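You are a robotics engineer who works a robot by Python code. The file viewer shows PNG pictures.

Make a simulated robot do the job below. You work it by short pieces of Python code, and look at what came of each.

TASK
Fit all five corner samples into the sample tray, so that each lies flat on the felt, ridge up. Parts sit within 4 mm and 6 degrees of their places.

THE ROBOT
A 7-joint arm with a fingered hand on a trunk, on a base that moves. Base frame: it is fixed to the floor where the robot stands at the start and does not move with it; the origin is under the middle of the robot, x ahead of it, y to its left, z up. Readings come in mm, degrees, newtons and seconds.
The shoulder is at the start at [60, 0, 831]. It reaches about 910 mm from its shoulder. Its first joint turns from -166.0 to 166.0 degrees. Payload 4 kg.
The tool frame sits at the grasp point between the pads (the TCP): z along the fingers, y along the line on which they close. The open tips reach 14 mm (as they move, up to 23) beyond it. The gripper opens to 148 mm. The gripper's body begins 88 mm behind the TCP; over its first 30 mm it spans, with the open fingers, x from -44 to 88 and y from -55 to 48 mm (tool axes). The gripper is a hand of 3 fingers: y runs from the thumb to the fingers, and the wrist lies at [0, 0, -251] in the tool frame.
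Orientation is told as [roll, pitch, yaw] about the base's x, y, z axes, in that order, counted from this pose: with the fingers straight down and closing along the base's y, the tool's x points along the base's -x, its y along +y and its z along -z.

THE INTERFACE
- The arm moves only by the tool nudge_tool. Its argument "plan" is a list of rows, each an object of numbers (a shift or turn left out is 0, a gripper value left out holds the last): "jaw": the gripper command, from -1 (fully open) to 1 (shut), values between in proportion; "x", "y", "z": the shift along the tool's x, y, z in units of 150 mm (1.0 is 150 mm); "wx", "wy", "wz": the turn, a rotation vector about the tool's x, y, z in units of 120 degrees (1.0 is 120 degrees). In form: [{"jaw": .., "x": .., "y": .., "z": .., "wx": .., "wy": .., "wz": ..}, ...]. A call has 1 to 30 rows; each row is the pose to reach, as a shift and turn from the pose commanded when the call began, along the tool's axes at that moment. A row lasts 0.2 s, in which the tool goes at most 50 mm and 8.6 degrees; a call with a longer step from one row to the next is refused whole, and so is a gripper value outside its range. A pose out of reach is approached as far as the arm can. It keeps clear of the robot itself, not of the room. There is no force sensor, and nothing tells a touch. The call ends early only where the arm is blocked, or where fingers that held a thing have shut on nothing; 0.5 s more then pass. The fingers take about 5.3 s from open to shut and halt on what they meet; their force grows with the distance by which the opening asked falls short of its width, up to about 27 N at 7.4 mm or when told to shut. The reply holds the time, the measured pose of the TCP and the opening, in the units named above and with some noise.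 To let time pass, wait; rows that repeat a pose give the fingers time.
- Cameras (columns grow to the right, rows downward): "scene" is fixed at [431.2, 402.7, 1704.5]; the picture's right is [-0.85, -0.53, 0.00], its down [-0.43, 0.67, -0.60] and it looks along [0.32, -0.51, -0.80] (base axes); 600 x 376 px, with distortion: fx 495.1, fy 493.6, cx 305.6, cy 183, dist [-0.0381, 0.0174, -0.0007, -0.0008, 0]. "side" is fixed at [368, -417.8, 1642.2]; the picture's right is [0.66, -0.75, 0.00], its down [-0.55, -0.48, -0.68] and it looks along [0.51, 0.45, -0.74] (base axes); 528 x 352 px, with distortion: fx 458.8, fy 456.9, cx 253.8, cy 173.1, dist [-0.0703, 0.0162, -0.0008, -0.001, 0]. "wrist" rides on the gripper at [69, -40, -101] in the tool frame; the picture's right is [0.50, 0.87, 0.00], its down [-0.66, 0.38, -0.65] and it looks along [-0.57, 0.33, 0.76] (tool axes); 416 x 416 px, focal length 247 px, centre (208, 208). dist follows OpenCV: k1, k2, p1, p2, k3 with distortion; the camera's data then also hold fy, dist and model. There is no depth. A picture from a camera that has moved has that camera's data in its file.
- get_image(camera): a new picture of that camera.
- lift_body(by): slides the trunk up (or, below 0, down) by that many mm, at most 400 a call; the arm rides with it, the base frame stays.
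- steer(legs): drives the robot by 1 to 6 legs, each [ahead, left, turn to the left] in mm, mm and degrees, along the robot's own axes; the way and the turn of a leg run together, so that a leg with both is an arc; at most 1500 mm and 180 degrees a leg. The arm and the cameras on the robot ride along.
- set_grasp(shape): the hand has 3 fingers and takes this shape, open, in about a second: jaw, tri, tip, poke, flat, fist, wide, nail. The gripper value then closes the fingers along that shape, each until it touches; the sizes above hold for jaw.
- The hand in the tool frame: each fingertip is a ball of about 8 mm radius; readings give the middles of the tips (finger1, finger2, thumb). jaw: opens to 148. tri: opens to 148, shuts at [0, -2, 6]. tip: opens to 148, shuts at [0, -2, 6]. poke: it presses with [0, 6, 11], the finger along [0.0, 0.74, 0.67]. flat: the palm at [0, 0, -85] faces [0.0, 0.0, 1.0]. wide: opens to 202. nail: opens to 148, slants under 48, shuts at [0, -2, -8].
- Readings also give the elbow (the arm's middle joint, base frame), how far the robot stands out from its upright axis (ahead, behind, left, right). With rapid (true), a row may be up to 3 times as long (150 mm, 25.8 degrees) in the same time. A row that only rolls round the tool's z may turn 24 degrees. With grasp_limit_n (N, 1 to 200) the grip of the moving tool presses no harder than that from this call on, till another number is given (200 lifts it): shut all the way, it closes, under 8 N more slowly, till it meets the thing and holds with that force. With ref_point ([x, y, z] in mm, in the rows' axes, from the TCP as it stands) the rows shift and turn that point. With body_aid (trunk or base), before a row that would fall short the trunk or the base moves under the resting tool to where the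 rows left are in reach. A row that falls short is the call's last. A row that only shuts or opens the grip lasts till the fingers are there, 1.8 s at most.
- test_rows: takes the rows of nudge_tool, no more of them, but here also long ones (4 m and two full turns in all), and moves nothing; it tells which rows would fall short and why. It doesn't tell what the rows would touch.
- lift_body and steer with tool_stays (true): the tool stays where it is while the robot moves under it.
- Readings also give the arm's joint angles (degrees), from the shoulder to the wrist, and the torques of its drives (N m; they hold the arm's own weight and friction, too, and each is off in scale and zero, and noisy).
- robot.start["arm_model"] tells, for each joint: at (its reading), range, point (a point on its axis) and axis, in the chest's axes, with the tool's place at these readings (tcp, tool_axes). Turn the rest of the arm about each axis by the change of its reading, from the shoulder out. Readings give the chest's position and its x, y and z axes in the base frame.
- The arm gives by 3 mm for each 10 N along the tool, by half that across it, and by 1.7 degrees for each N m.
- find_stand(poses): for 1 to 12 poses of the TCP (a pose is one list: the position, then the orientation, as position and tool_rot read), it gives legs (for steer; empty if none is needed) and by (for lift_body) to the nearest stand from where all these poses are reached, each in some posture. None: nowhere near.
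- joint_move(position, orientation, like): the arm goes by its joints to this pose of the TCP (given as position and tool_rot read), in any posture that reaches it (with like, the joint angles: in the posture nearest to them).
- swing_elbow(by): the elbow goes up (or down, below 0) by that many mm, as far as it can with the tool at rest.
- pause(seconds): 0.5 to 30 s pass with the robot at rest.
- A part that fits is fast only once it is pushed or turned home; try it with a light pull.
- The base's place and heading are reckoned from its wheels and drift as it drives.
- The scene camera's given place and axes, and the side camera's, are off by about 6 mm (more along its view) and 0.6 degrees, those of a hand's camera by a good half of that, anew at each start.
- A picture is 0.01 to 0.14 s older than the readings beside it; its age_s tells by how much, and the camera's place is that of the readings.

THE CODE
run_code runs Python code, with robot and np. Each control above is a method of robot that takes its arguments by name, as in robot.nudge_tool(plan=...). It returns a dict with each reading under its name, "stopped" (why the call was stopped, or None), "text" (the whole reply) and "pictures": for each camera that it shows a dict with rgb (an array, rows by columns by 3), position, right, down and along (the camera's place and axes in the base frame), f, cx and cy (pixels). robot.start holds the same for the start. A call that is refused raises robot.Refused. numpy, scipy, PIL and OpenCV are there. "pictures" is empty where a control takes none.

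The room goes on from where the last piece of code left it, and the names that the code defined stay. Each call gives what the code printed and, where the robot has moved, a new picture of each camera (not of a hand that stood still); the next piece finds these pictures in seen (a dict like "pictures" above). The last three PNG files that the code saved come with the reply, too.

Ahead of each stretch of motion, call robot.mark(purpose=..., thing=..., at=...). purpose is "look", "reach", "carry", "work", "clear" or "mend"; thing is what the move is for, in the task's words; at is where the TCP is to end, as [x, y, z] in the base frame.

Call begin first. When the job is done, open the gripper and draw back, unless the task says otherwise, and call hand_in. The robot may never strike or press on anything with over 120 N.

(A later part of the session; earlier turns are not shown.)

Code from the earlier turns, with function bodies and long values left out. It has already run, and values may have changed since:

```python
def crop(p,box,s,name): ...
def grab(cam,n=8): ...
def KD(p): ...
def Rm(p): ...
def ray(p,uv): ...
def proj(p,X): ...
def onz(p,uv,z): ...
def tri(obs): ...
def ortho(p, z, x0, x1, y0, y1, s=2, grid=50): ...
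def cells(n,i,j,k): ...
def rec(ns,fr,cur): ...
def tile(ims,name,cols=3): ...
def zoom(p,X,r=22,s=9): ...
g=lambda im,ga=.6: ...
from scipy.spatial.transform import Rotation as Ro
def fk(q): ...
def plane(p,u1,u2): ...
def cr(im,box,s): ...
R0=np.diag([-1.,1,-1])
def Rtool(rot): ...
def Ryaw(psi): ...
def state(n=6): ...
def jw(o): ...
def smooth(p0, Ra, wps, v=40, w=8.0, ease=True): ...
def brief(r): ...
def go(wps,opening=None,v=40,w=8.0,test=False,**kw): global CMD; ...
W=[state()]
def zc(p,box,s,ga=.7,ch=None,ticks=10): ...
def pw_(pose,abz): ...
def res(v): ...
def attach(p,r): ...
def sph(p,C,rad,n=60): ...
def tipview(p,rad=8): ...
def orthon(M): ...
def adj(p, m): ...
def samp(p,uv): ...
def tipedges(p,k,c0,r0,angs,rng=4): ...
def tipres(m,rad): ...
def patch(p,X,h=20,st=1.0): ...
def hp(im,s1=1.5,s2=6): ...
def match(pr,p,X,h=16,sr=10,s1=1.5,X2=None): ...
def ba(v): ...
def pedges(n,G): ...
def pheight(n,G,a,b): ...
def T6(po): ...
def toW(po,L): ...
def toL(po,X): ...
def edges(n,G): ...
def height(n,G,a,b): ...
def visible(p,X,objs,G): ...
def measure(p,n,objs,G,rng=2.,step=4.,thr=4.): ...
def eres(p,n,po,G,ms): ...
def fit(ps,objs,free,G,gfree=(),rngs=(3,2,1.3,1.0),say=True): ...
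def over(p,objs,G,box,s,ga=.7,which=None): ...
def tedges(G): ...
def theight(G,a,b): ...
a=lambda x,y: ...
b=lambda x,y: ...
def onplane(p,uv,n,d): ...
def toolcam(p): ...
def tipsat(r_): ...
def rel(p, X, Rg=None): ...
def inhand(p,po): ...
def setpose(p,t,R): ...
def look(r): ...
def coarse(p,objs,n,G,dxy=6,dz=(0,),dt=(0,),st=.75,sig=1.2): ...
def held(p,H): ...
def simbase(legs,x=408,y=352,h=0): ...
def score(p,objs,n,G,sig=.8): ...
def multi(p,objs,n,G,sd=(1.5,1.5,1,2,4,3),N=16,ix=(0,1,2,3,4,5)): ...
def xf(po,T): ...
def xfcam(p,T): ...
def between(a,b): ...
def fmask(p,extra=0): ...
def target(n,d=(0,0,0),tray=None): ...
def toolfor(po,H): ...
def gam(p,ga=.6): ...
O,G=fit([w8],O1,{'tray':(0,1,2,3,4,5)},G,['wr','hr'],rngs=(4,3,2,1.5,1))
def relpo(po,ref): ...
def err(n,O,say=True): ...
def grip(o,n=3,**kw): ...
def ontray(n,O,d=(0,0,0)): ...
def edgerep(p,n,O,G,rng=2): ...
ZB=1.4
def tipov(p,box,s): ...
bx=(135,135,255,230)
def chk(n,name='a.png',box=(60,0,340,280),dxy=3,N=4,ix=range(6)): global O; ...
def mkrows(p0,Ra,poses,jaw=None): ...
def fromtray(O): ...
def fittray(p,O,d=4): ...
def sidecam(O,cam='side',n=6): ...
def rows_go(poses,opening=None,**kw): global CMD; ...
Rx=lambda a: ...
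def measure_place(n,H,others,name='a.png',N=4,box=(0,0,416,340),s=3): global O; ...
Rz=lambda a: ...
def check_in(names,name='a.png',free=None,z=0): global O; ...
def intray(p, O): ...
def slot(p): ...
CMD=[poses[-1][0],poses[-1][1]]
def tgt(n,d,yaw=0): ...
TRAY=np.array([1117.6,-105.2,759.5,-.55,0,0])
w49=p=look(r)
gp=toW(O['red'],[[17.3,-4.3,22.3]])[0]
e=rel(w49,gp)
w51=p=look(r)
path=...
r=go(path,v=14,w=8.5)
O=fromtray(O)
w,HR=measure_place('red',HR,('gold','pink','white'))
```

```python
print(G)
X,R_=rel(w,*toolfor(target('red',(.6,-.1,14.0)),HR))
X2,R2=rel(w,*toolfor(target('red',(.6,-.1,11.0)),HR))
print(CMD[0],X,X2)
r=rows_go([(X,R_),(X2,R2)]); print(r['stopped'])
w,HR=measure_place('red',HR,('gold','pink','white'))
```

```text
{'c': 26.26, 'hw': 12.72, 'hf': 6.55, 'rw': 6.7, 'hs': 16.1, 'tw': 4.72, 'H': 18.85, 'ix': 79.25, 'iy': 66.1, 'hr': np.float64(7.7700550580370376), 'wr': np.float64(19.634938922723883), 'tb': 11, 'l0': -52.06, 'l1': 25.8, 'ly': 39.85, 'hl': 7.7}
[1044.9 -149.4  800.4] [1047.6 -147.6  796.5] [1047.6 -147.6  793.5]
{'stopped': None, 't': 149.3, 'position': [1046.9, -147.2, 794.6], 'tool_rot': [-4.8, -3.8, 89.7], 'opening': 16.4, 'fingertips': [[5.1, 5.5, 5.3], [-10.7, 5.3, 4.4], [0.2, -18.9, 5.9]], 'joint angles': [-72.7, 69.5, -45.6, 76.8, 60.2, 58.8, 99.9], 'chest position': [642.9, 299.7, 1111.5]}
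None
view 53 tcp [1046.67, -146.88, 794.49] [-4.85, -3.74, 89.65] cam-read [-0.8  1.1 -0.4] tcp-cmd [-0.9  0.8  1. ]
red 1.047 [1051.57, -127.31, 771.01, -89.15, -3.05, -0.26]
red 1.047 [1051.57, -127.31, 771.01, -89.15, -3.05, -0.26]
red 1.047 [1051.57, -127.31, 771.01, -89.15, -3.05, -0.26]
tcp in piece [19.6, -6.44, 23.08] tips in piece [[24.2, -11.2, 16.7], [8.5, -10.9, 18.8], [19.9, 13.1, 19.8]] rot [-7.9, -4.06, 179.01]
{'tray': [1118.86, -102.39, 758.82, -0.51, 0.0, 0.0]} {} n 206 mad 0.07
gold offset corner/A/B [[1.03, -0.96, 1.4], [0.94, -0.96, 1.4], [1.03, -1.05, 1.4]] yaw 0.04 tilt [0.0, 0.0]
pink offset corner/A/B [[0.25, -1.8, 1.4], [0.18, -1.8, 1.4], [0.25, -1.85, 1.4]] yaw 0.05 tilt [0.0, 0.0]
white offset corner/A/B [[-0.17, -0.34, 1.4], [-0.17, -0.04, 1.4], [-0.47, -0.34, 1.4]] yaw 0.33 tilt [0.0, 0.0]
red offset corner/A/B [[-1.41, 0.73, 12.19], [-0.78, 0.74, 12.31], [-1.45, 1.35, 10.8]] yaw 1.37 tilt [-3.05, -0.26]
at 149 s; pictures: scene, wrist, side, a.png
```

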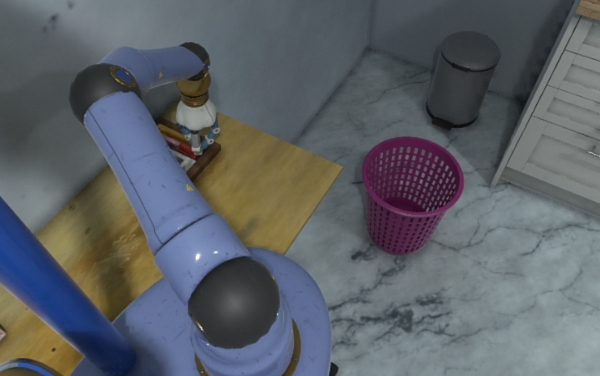

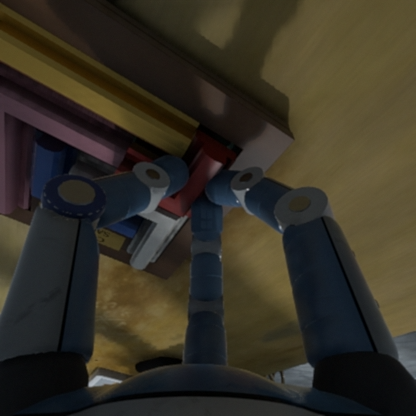

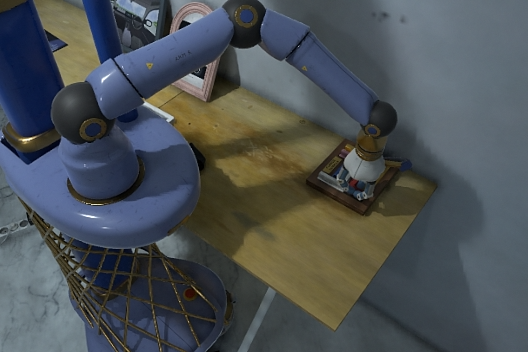

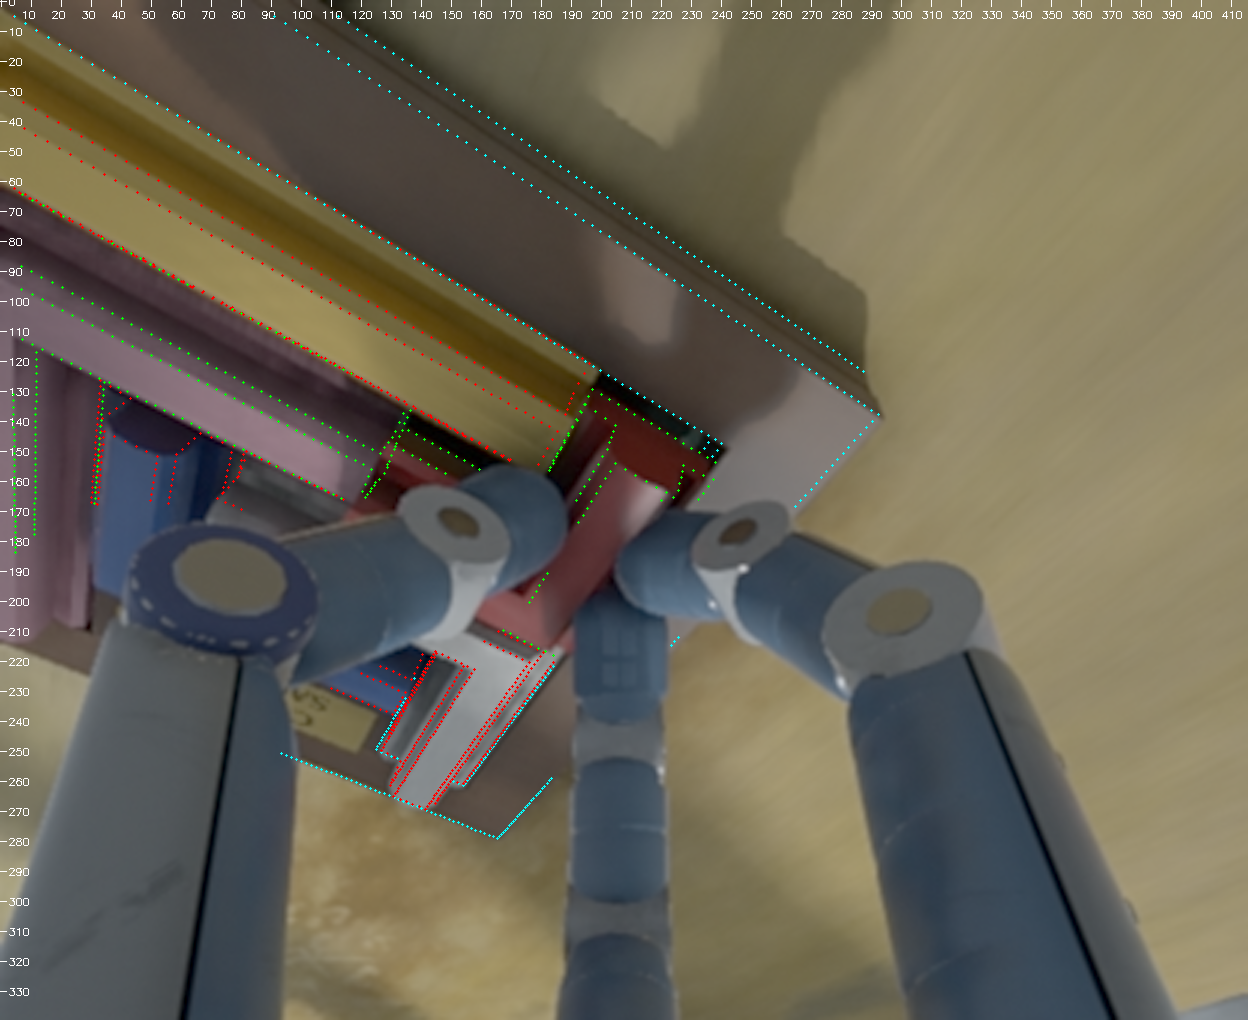

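```python
import inspect
print(len(W))
w52,w53=W[52],W[53]
box=(100,100,260,240)
a=zc(w52,box,5,0.55); b=zc(w53,box,5,0.55)
c=over(w53,O,G,box,5,0.55,which=['red'])
from PIL import Image
d=np.clip(128+4*(w53['f32']-w52['f32']),0,255).astype(np.uint8)
print(type(a))
wd=dict(w53); wd['rgb']=d; wd['f32']=d.astype(np.float32)
tile([a,b,c,zc(wd,box,5,1)],'a.png',cols=2)
```

```text
54
<class 'numpy.ndarray'>
at 149 s; pictures: a.png
```

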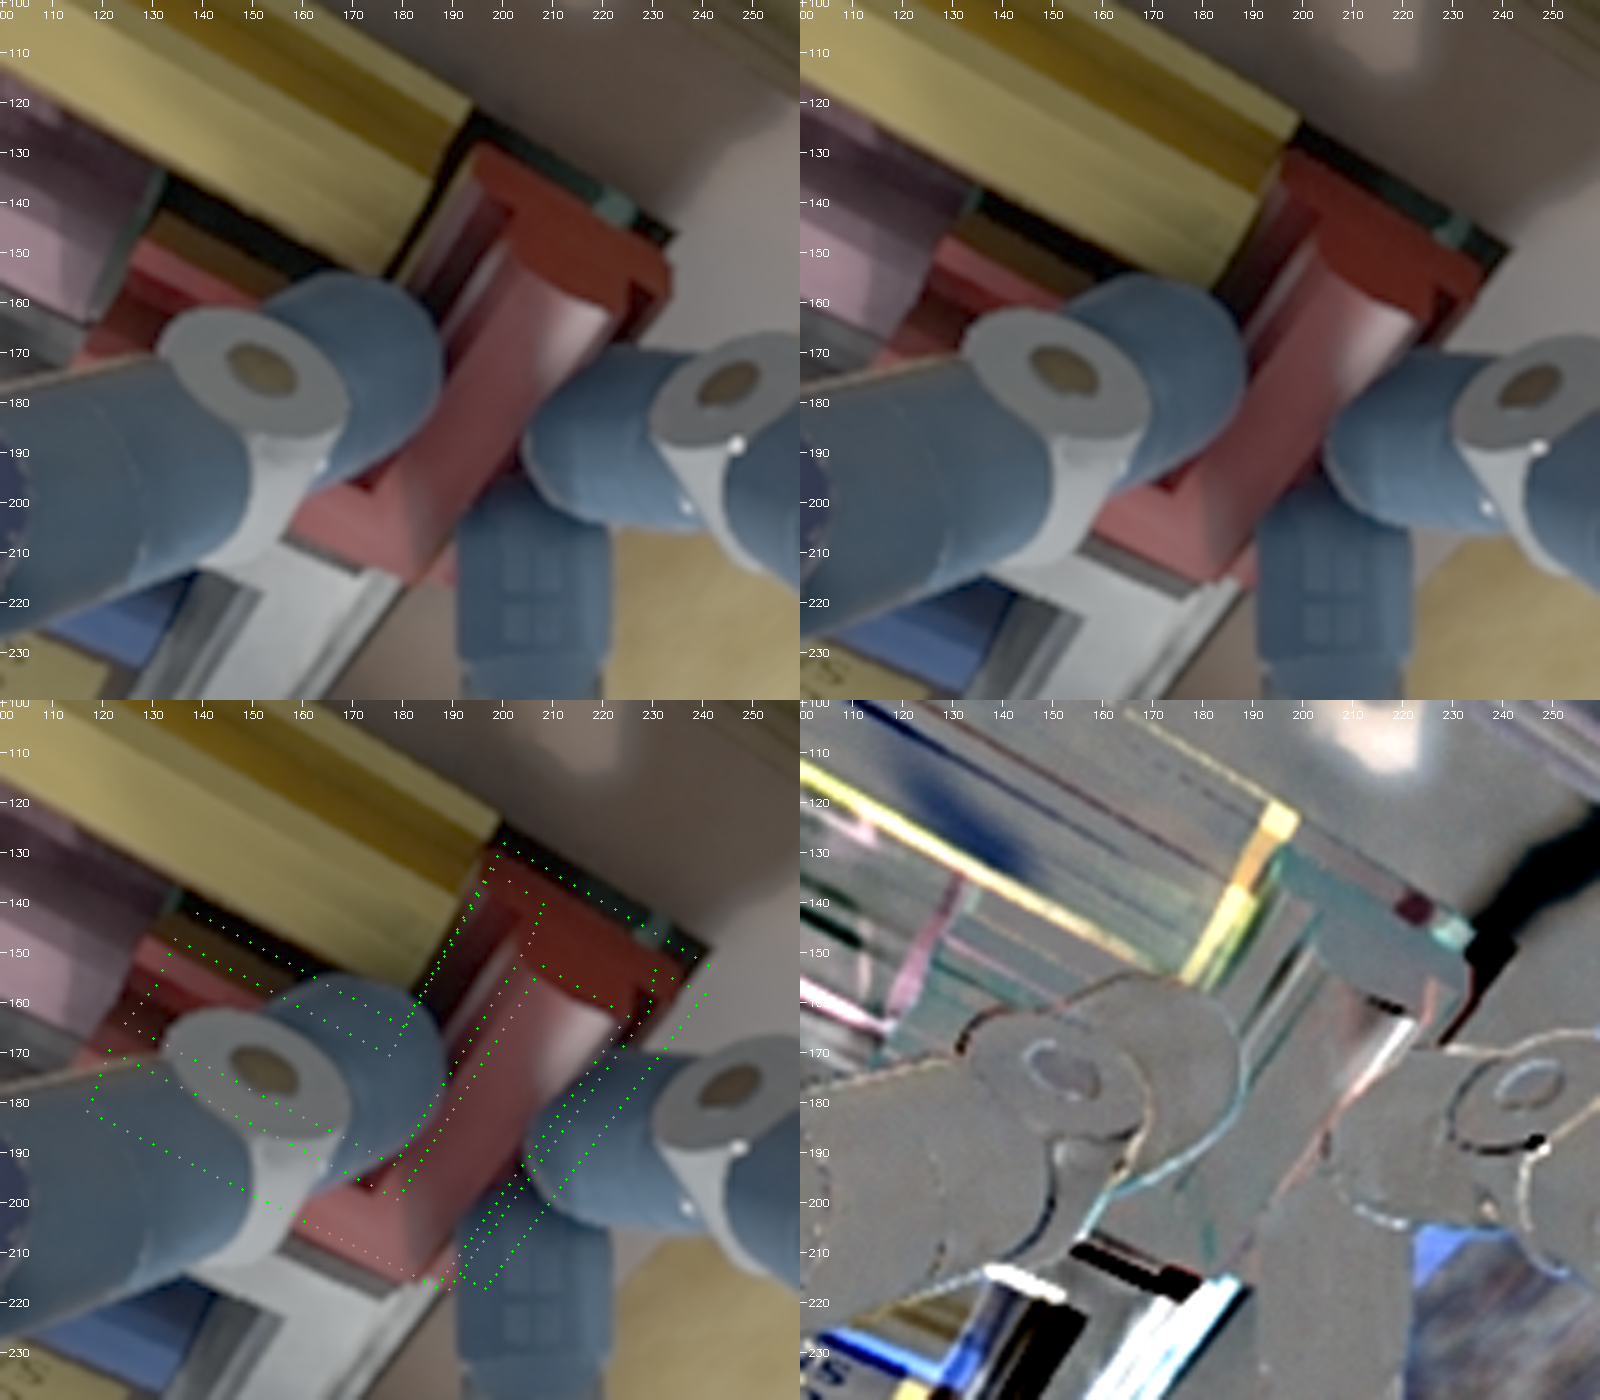

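```python
print({k:np.round(v,2).tolist() for k,v in O.items()})
print(np.round(held(w,HR),2), w['position'])
O2=dict(O); O2['red']=np.array(held(w,HR))
box=(170,110,260,225)
tile([zc(w53,box,9,0.5),over(w53,O2,G,box,9,0.5)],'a.png',cols=2)
```

```text
{'blue': [1133.93, -75.96, 760.22, 179.49, 0.0, 0.0], 'gold': [1185.05, -156.47, 760.22, 89.53, 0.0, 0.0], 'tray': [1118.86, -102.39, 758.82, -0.51, 0.0, 0.0], 'white': [1053.04, -102.14, 760.22, -0.19, 0.0, 0.0], 'pink': [1158.24, -130.81, 760.22, 89.53, 0.0, 0.0], 'red': [1051.57, -127.31, 771.01, -89.15, -3.05, -0.26]}
[1051.6 -127.3  771.   -89.2   -3.    -0.3] [1075.7 -223.1  893.2]
at 149 s; pictures: a.png
```

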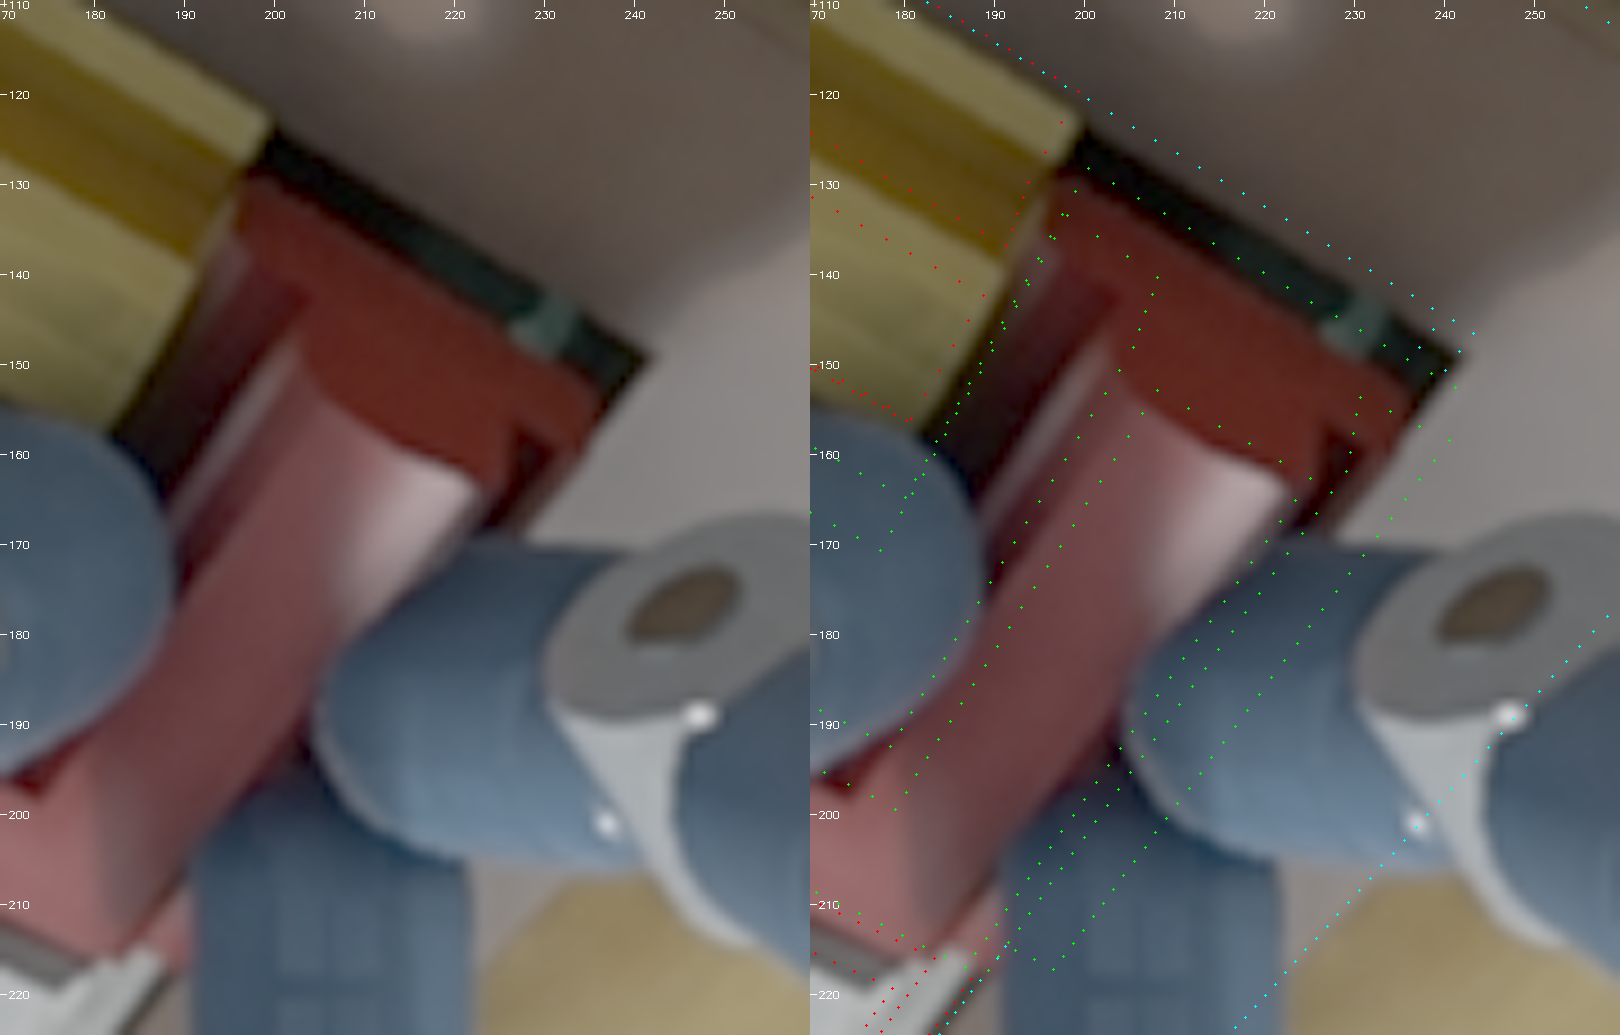

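```python
box=(170,110,260,225)
tile([zc(w,box,9,0.5),over(w,O2,G,box,9,0.5)],'a.png',cols=2)
res=multi(w,O2,'red',G,sd=(1,1,1.5,2,3,2),N=16)
print(res if not isinstance(res,dict) else res.get('red'))
```

```text
red 1.051 [1052.3, -128.5, 774.04, -90.13, -3.81, 0.39]
red 1.051 [1052.3, -128.5, 774.04, -90.13, -3.81, 0.39]
red 1.047 [1051.57, -127.31, 771.01, -89.15, -3.05, -0.26]
[1052.3 -128.5  774.   -90.1   -3.8    0.4]
at 149 s; pictures: a.png
```

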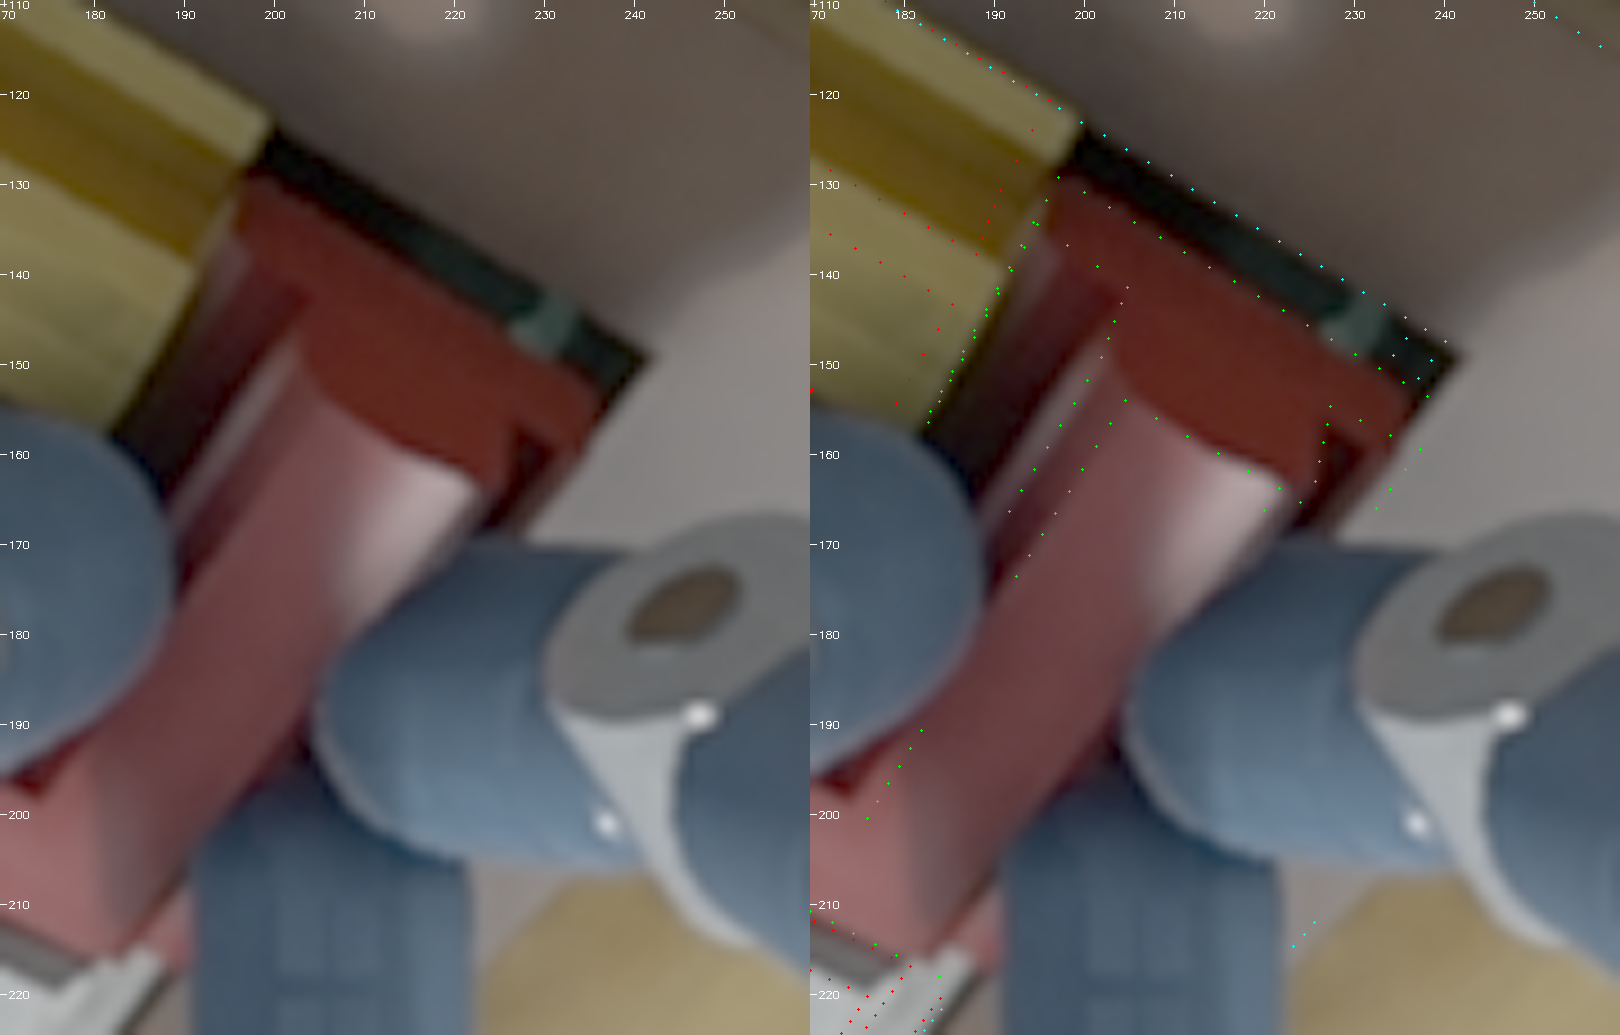

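```python
def bp_(p,u,v,z):
    d=np.array(p['along'])+np.array(p['right'])*(u-p['cx'])/p['f']+np.array(p['down'])*(v-p['cy'])/p['f']
    c=np.array(p['position']); return c+d*(z-c[2])/d[2]
z0=O['tray'][2]
print(w['f'],w['cx'],w['cy'])
for nm,u,v,z in [('rim corner',242,149,7.7),('rim near',228,169,7.7),('gold flange end',199.5,123,7.95),('gold ridge end',185,151,20.25),('gold ridge end sh',191,139.5,17.5)]:
    print(nm,bp_(w,u,v,z0+z))
for z in (8,10,12,14):
    a_=bp_(w,197,129,z0+z); b_=bp_(w,236,154,z0+z); c_=bp_(w,233,160.5,z0+z+6.55)
    print(z,a_,b_,c_,np.linalg.norm(a_-b_), 'ridge',bp_(w,205,154,z0+z+18.85),bp_(w,222,164,z0+z+18.85))
box=(100,110,260,290)
tile([zc(w,box,5,0.5),over(w,O2,G,box,5,0.5)],'a.png',cols=2)
```

```text
247.2 208.0 208.0
rim corner [1037.6 -167.5  766.5]
rim near [1037.1 -152.2  766.5]
gold flange end [1065.1 -168.1  766.8]
gold ridge end [1065.5 -156.2  779.1]
gold ridge end sh [1065.5 -162.2  776.3]
8 [1064.7 -164.4  766.8] [1038.8 -163.3  766.8] [1039.8 -162.1  773.4] 25.915405394679563 ridge [1057.  -164.   785.7] [1047.  -163.7  785.7]
10 [1064.8 -165.4  768.8] [1039.4 -164.2  768.8] [1040.4 -163.2  775.4] 25.505390211379513 ridge [1057.3 -165.1  787.7] [1047.6 -164.8  787.7]
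12 [1065.  -166.3  770.8] [1039.9 -165.2  770.8] [1041.  -164.2  777.4] 25.095375028079463 ridge [1057.7 -166.2  789.7] [1048.1 -165.9  789.7]
14 [1065.2 -167.2  772.8] [1040.5 -166.1  772.8] [1041.6 -165.2  779.4] 24.685359844779413 ridge [1058.  -167.3  791.7] [1048.6 -167.   791.7]
at 149 s; pictures: a.png
```

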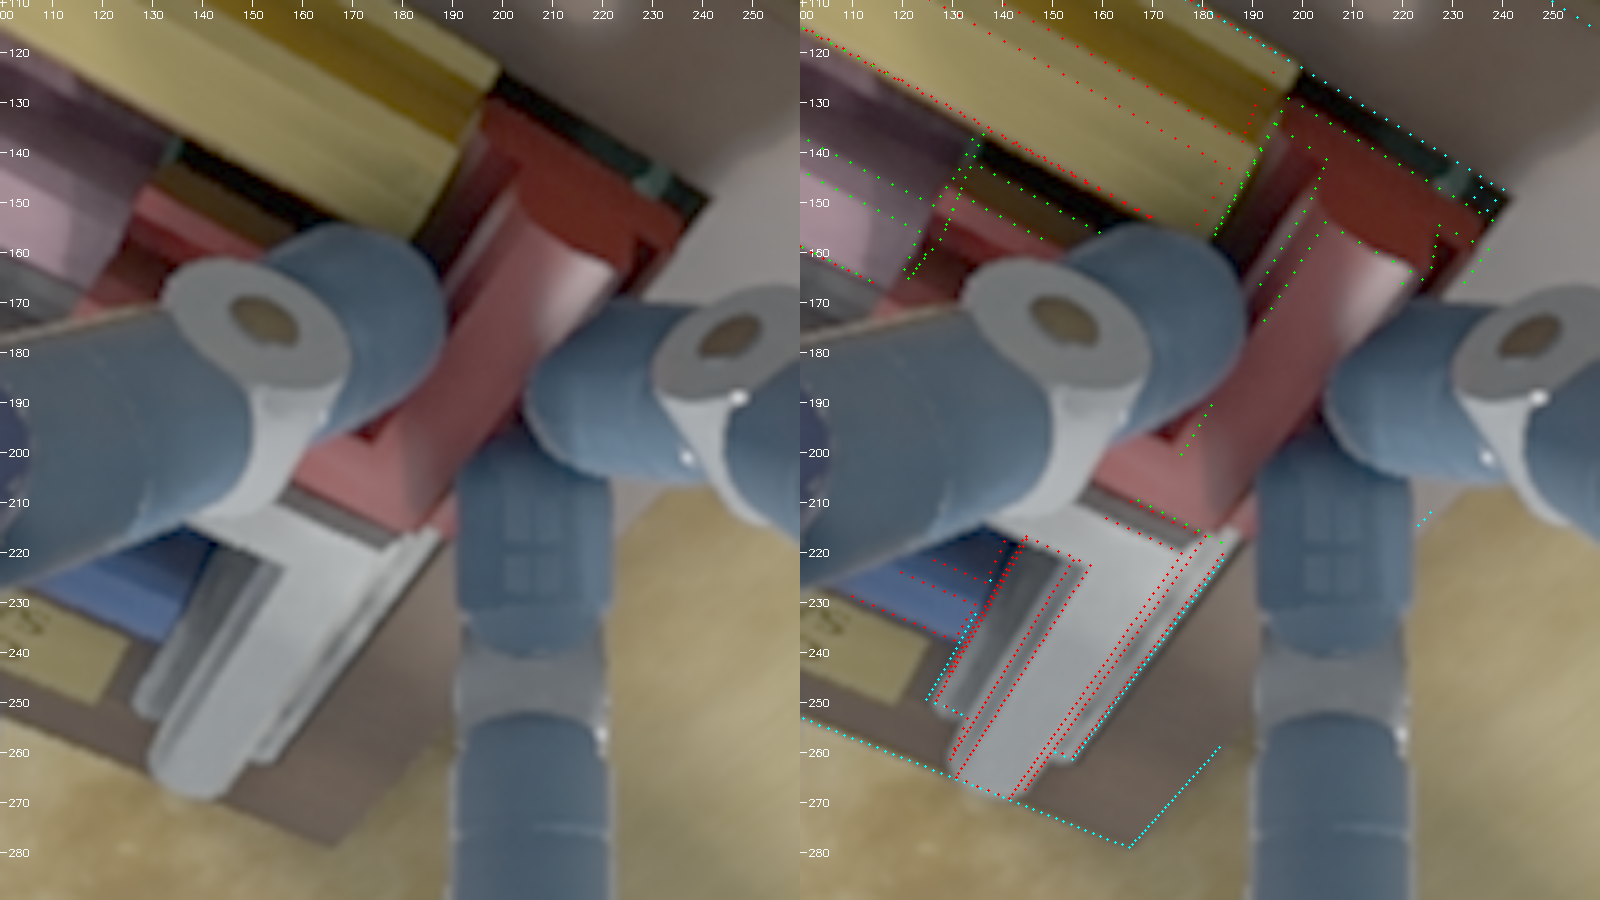

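```python
z0=O['tray'][2]
des=np.array([1051.4,-128.45,z0+9.8,-90.4,-0.5,0])
X,R_=rel(w,*toolfor(des,HR))
print(CMD[0],X, X-CMD[0])
r=rows_go([(X,R_)]); print(r['stopped'])
w,HR=measure_place('red',HR,('gold','pink','white'))
box=(165,105,265,230)
tile([zc(w,box,8,0.5),over(w,O,G,box,8,0.5)],'b.png',cols=2)
```

```text
[1047.6 -147.6  793.5] [1046.  -148.8  790.7] [-1.6 -1.1 -2.7]
{'stopped': None, 't': 149.8, 'position': [1045.6, -146.8, 792.4], 'tool_rot': [-7.3, -4.0, 88.9], 'opening': 16.1, 'fingertips': [[5.1, 5.5, 5.3], [-8.9, 5.7, 3.7], [0.2, -18.9, 5.9]], 'joint angles': [-71.7, 68.3, -44.1, 79.1, 62.5, 56.9, 97.3], 'chest position': [643.3, 300.8, 1112.1]}
None
view 54 tcp [1045.25, -146.99, 792.48] [-7.27, -4.0, 88.92] cam-read [-1.2 -0.6  0.3] tcp-cmd [-0.7  1.8  1.7]
red 1.138 [1052.32, -127.11, 769.58, -90.74, -0.42, 0.86]
red 1.138 [1052.32, -127.11, 769.58, -90.74, -0.42, 0.86]
red 1.138 [1052.32, -127.11, 769.58, -90.74, -0.42, 0.86]
tcp in piece [19.62, -6.99, 23.14] tips in piece [[24.4, -11.8, 16.9], [10.5, -12.1, 19.2], [19.7, 12.5, 19.8]] rot [-7.7, -3.14, 179.68]
{'tray': [1117.52, -103.03, 758.37, -0.59, 0.0, 0.0]} {} n 232 mad 0.1
gold offset corner/A/B [[0.12, -0.85, 1.4], [-0.1, -0.85, 1.4], [0.12, -1.08, 1.4]] yaw 0.12 tilt [0.0, 0.0]
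pink offset corner/A/B [[1.99, -1.58, 1.4], [1.98, -1.58, 1.4], [1.99, -1.59, 1.4]] yaw 0.01 tilt [0.0, 0.0]
white offset corner/A/B [[1.18, 0.21, 1.4], [1.18, 0.3, 1.4], [1.09, 0.21, 1.4]] yaw 0.1 tilt [0.0, 0.0]
red offset corner/A/B [[0.71, 1.51, 11.21], [0.64, 1.51, 10.82], [0.7, 1.44, 11.02]] yaw -0.15 tilt [-0.42, 0.86]
at 150 s; pictures: scene, wrist, side, a.png, b.png
```

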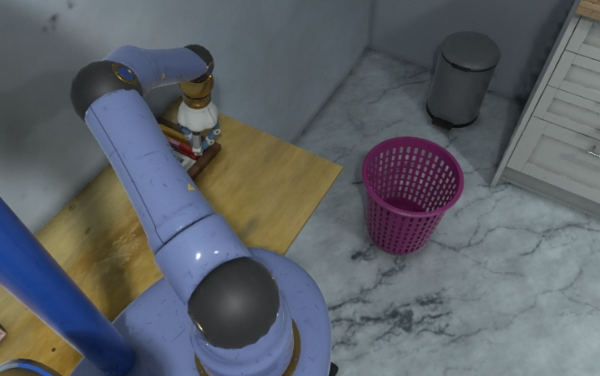

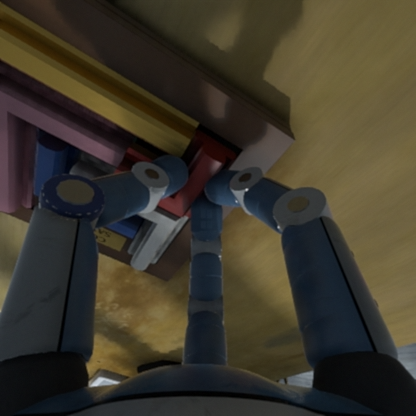

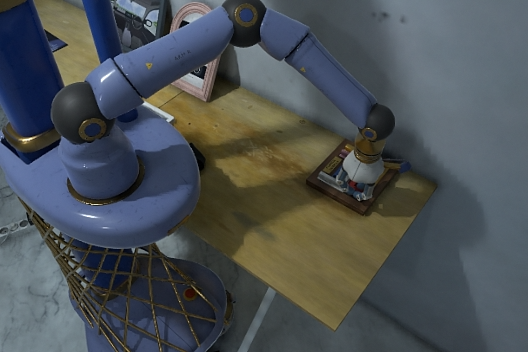

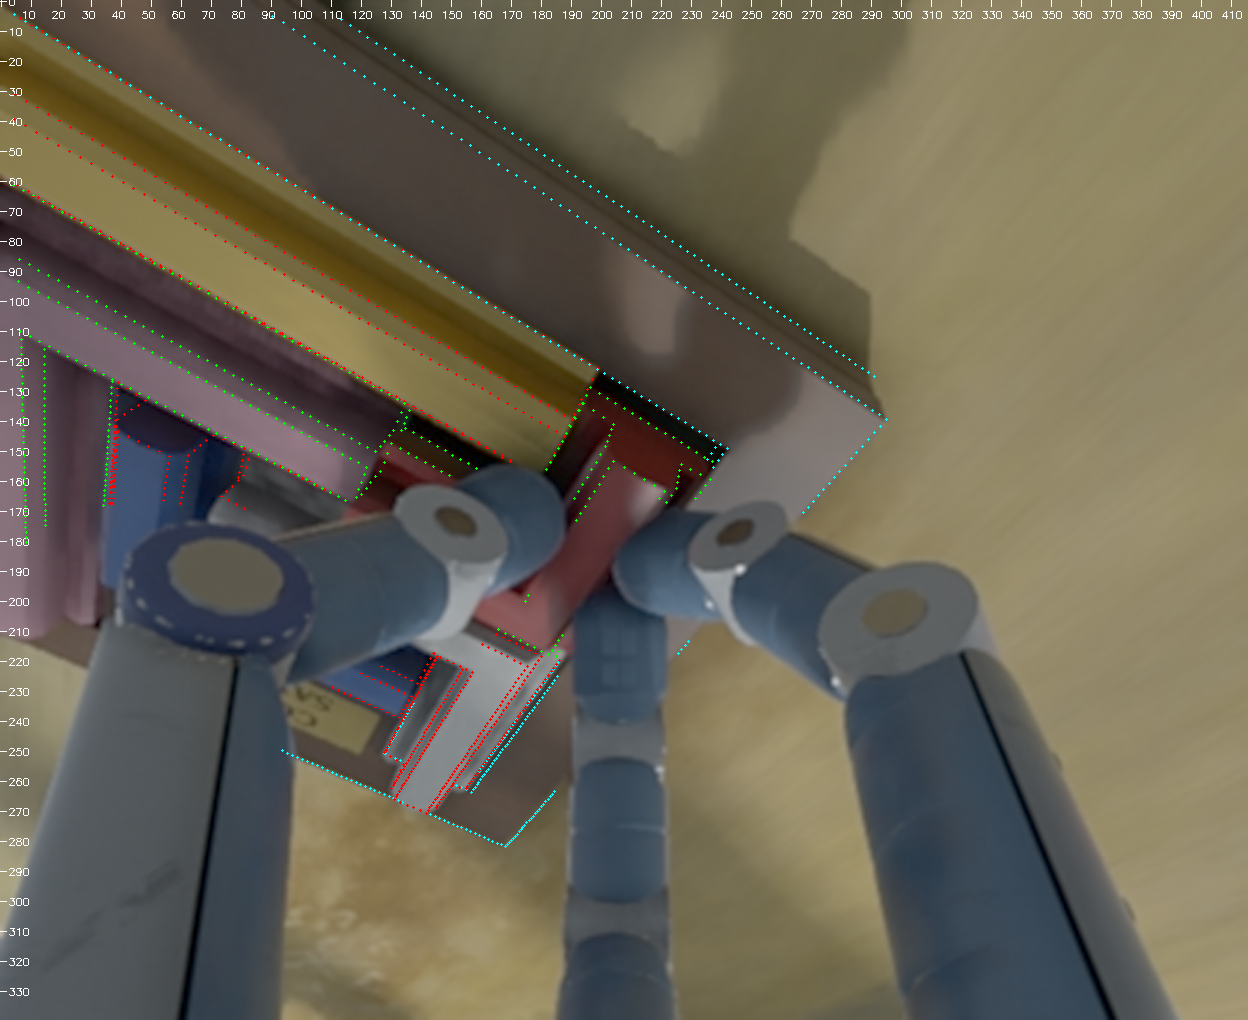

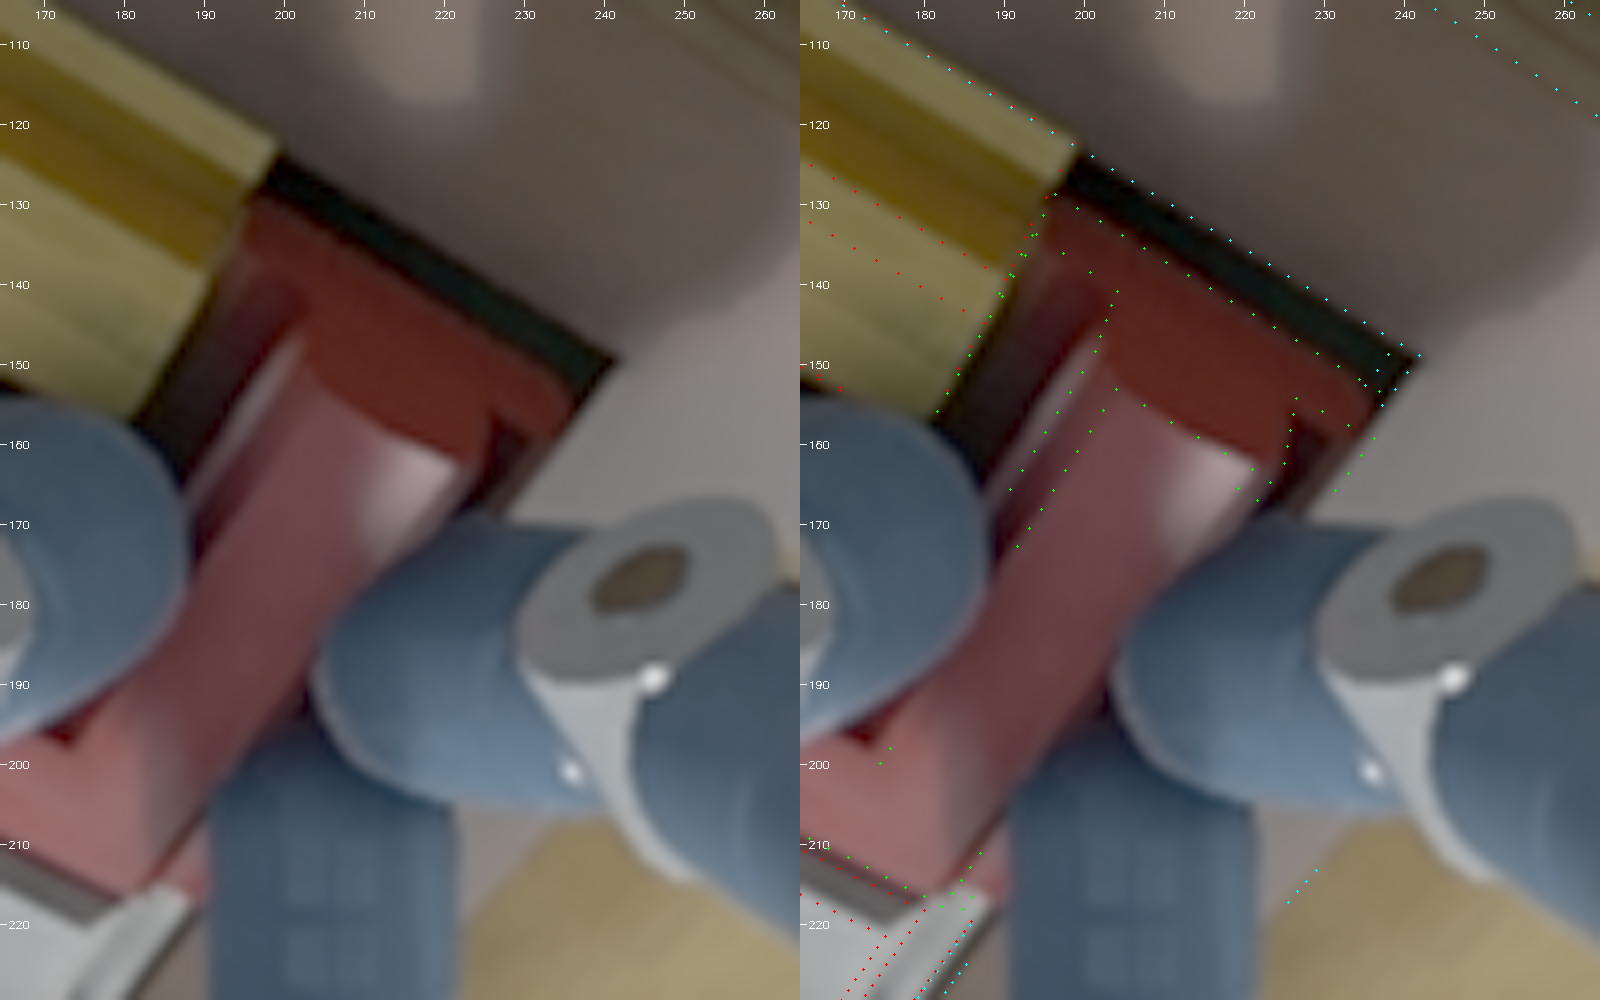

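```python
X=CMD[0]+np.array([-0.1,-1.2,0.0])
r=rows_go([(X,CMD[1])]); print(r['stopped'])
w,HR=measure_place('red',HR,('gold','pink','white'))
box=(165,105,265,230)
tile([zc(w,box,8,0.5),over(w,O,G,box,8,0.5)],'a.png',cols=2)
```

```text
{'stopped': None, 't': 150.3, 'position': [1045.8, -147.0, 792.3], 'tool_rot': [-7.4, -4.2, 89.0], 'opening': 16.3, 'fingertips': [[5.1, 5.5, 5.3], [-8.9, 5.7, 3.7], [0.2, -18.9, 5.9]], 'joint angles': [-71.5, 68.4, -44.0, 78.9, 62.5, 57.1, 97.2], 'chest position': [643.5, 300.9, 1111.9]}
None
view 55 tcp [1045.28, -146.9, 792.39] [-7.42, -4.22, 88.93] cam-read [-1.7  0.3  0.3] tcp-cmd [-0.6  3.1  1.7]
red 1.093 [1053.24, -127.06, 769.92, -91.04, 0.81, 1.05]
red 1.088 [1053.43, -127.0, 769.85, -91.24, 1.05, 1.08]
red 1.088 [1053.43, -127.0, 769.85, -91.24, 1.05, 1.08]
tcp in piece [19.57, -7.27, 22.93] tips in piece [[24.3, -12.1, 16.8], [10.4, -12.5, 19.1], [19.6, 12.2, 19.2]] rot [-6.61, -3.17, 179.92]
{'tray': [1117.16, -102.81, 758.15, -0.52, 0.0, 0.0]} {} n 236 mad 0.09
gold offset corner/A/B [[0.78, -0.9, 1.4], [0.6, -0.9, 1.4], [0.78, -1.07, 1.4]] yaw 0.1 tilt [0.0, 0.0]
pink offset corner/A/B [[1.85, -1.75, 1.4], [1.98, -1.75, 1.4], [1.85, -1.66, 1.4]] yaw -0.1 tilt [0.0, 0.0]
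white offset corner/A/B [[1.53, -0.07, 1.4], [1.53, 0.23, 1.4], [1.24, -0.07, 1.4]] yaw 0.32 tilt [0.0, 0.0]
red offset corner/A/B [[1.95, 1.44, 11.78], [1.71, 1.44, 11.29], [1.95, 1.19, 12.15]] yaw -0.52 tilt [0.81, 1.05]
at 150 s; pictures: scene, wrist, side, a.png
```

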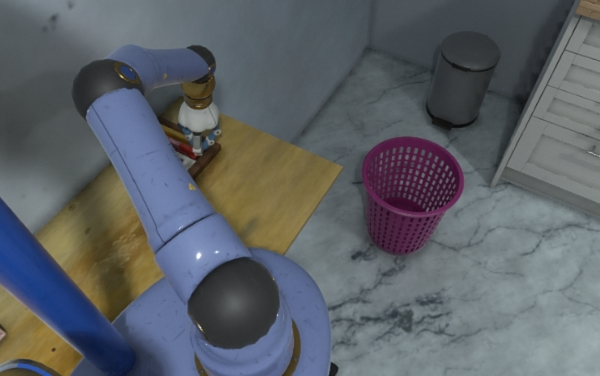

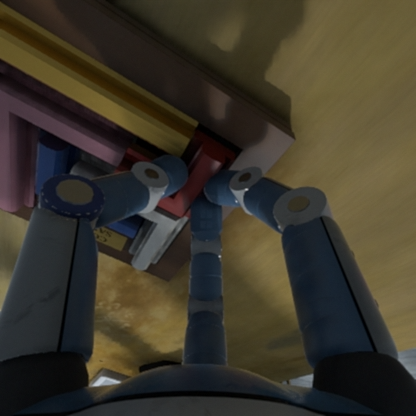

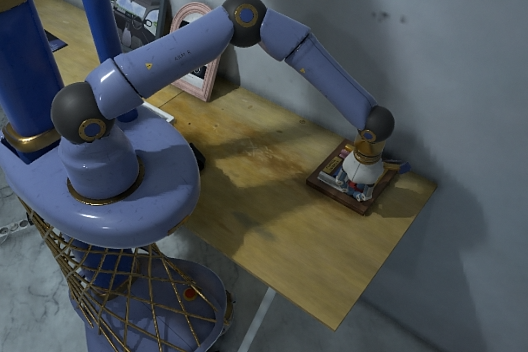

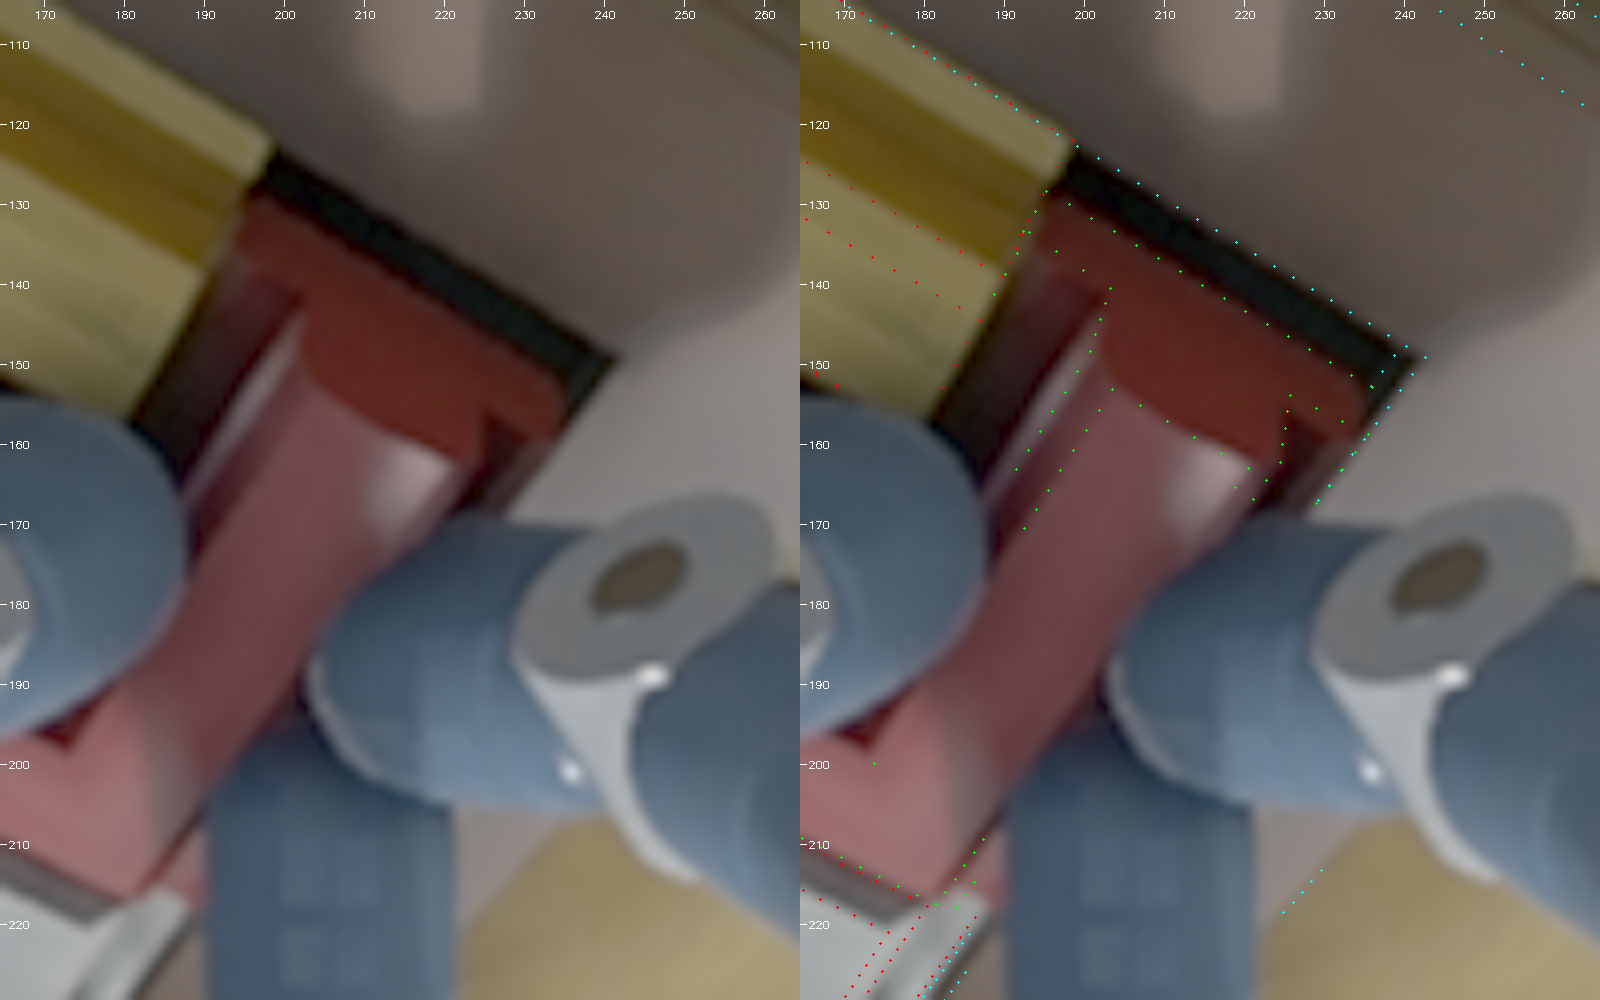

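```python
for i in range(30,len(W)):
    v=W[i]
    try:
        c=v['cmd']; c=c[0] if isinstance(c,(list,tuple)) else c
        print(i,np.round(v['tcp'],1),np.round(np.array(v['tcp'])-c,1), v['r'].get('tool_rot'), v['r'].get('opening'))
    except Exception as e: print(i,e)
for i in range(52,56):
    print(i,[ (k,W[i]['r'][k]) for k in W[i]['r'] if 'torq' in k])
th=np.array(w['tcp'])+w['R']@np.array([0.2,-18.9,5.9]); print('thumb',th, th[2]-O['tray'][2]); 
th=np.array(w['tt'])+w['Rt']@np.array([0.2,-18.9,5.9]); print('thumb',th, th[2]-O['tray'][2]); print(O['gold'])
```

```text
30 [1166.6 -104.4  792.2] [-0.7  1.  -1.1] None None
31 [1166.4 -104.   790.2] [-0.5  0.6  0.6] None None
32 [1165.7 -104.3  788.8] [-1.4  1.   0.5] None None
33 [1073.1  -76.6  784.2] [-0.7  1.7 -0.9] None None
34 [1085.5  -78.3  784.6] [-1.3  1.2 -0.9] None None
35 [1088.2  -78.2  784.2] [-0.6  0.8 -1.3] None None
36 [830.  -25.3 790.3] [-2.2 -0.4 -0.9] None None
37 [833.  -26.7 772.5] [-0.   0.6  1.5] None None
38 [833.2 -25.1 784.6] [ 0.2  2.2 -0.4] None None
39 [1074.6 -111.6  798.8] [ 0.   1.  -0.9] None None
40 [1075.  -113.2  795.5] [-0.7  0.1  1.3] None None
41 [1075.6 -110.4  790.4] [-0.1  1.8  2.2] None None
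42 [1077.2 -112.6  789.6] [-0.  -0.2  1.4] None None
43 [1078.5 -111.9  787.9] [ 0.1  0.5 -1.3] None None
44 [1077.1 -112.4  786.6] [-0.7 -0.3 -0.2] None None
45 [1064.3 -107.9  818.2] [-1.5  1.2 -0.6] None None
46 [1053.7  -75.9  804.4] [-0.2  0.7 -0.3] None None
47 [1052.4  -67.6  786.7] [-1.2 -0.  -0.4] None None
48 [1055.9  -74.4  807.5] [-2.7  0.2  0.4] None None
49 [930.  -38.8 790.5] [-2.2  0.8 -0.2] None None
50 [932.5 -37.8 773.4] [-2.6  1.1  3. ] None None
51 [934.7 -39.1 789.7] [-0.4 -0.2  0.3] None None
52 [1043.5 -151.1  799. ] [-1.4 -1.7 -1.4] None None
53 [1046.9 -147.2  794.6] [-0.7  0.4  1.1] None None
54 [1045.6 -146.8  792.4] [-0.4  2.   1.7] None None
55 [1045.8 -147.   792.3] [-0.1  3.   1.6] None None
52 []
53 []
54 []
55 []
thumb [1065.3 -147.3  788.9] 30.7304575682075
thumb [1064.8 -147.2  789. ] 30.823833774538343
[1183.1 -156.8  759.5   89.6    0.     0. ]
at 150 s; pictures: none, as the robot has not moved
```

```python
X=np.array([CMD[0][0]-0.4,-149.7,CMD[0][2]+2.0])
r=rows_go([(X,CMD[1])]); print(r['stopped'])
w,HR=measure_place('red',HR,('gold','pink','white'))
box=(165,105,265,230)
tile([zc(w,box,8,0.5),over(w,O,G,box,8,0.5)],'a.png',cols=2)
```

```text
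{'stopped': None, 't': 150.7, 'position': [1045.4, -147.0, 792.5], 'tool_rot': [-7.3, -4.2, 89.1], 'opening': 16.0, 'fingertips': [[5.1, 5.5, 5.3], [-8.9, 5.7, 3.7], [0.0, -20.1, 6.3]], 'joint angles': [-71.5, 68.2, -44.0, 79.1, 62.4, 57.2, 97.2], 'chest position': [643.8, 300.4, 1111.8]}
None
view 56 tcp [1044.91, -146.91, 792.58] [-7.33, -4.24, 88.97] cam-read [-1.6  0.3  0.3] tcp-cmd [-0.6  2.8 -0.2]
red 1.125 [1052.98, -126.77, 769.66, -91.35, 0.84, 1.09]
red 1.124 [1052.17, -126.72, 769.55, -90.47, -0.16, 1.04]
red 1.124 [1052.17, -126.72, 769.55, -90.47, -0.16, 1.04]
tcp in piece [19.89, -7.25, 23.42] tips in piece [[24.7, -12.1, 17.3], [10.8, -12.5, 19.6], [19.6, 13.4, 19.4]] rot [-6.49, -3.16, -179.72]
{'tray': [1118.4, -102.75, 758.09, -0.56, 0.0, 0.0]} {} n 187 mad 0.07
gold offset corner/A/B [[0.87, -0.87, 1.4], [0.71, -0.87, 1.4], [0.87, -1.02, 1.4]] yaw 0.09 tilt [0.0, 0.0]
pink offset corner/A/B [[0.25, -1.64, 1.4], [0.3, -1.64, 1.4], [0.25, -1.61, 1.4]] yaw -0.03 tilt [0.0, 0.0]
white offset corner/A/B [[-0.16, 0.02, 1.4], [-0.16, 0.28, 1.4], [-0.42, 0.02, 1.4]] yaw 0.28 tilt [0.0, 0.0]
red offset corner/A/B [[0.46, 1.6, 11.57], [0.1, 1.61, 11.07], [0.46, 1.23, 11.95]] yaw -0.79 tilt [0.84, 1.09]
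at 151 s; pictures: scene, wrist, side, a.png
```

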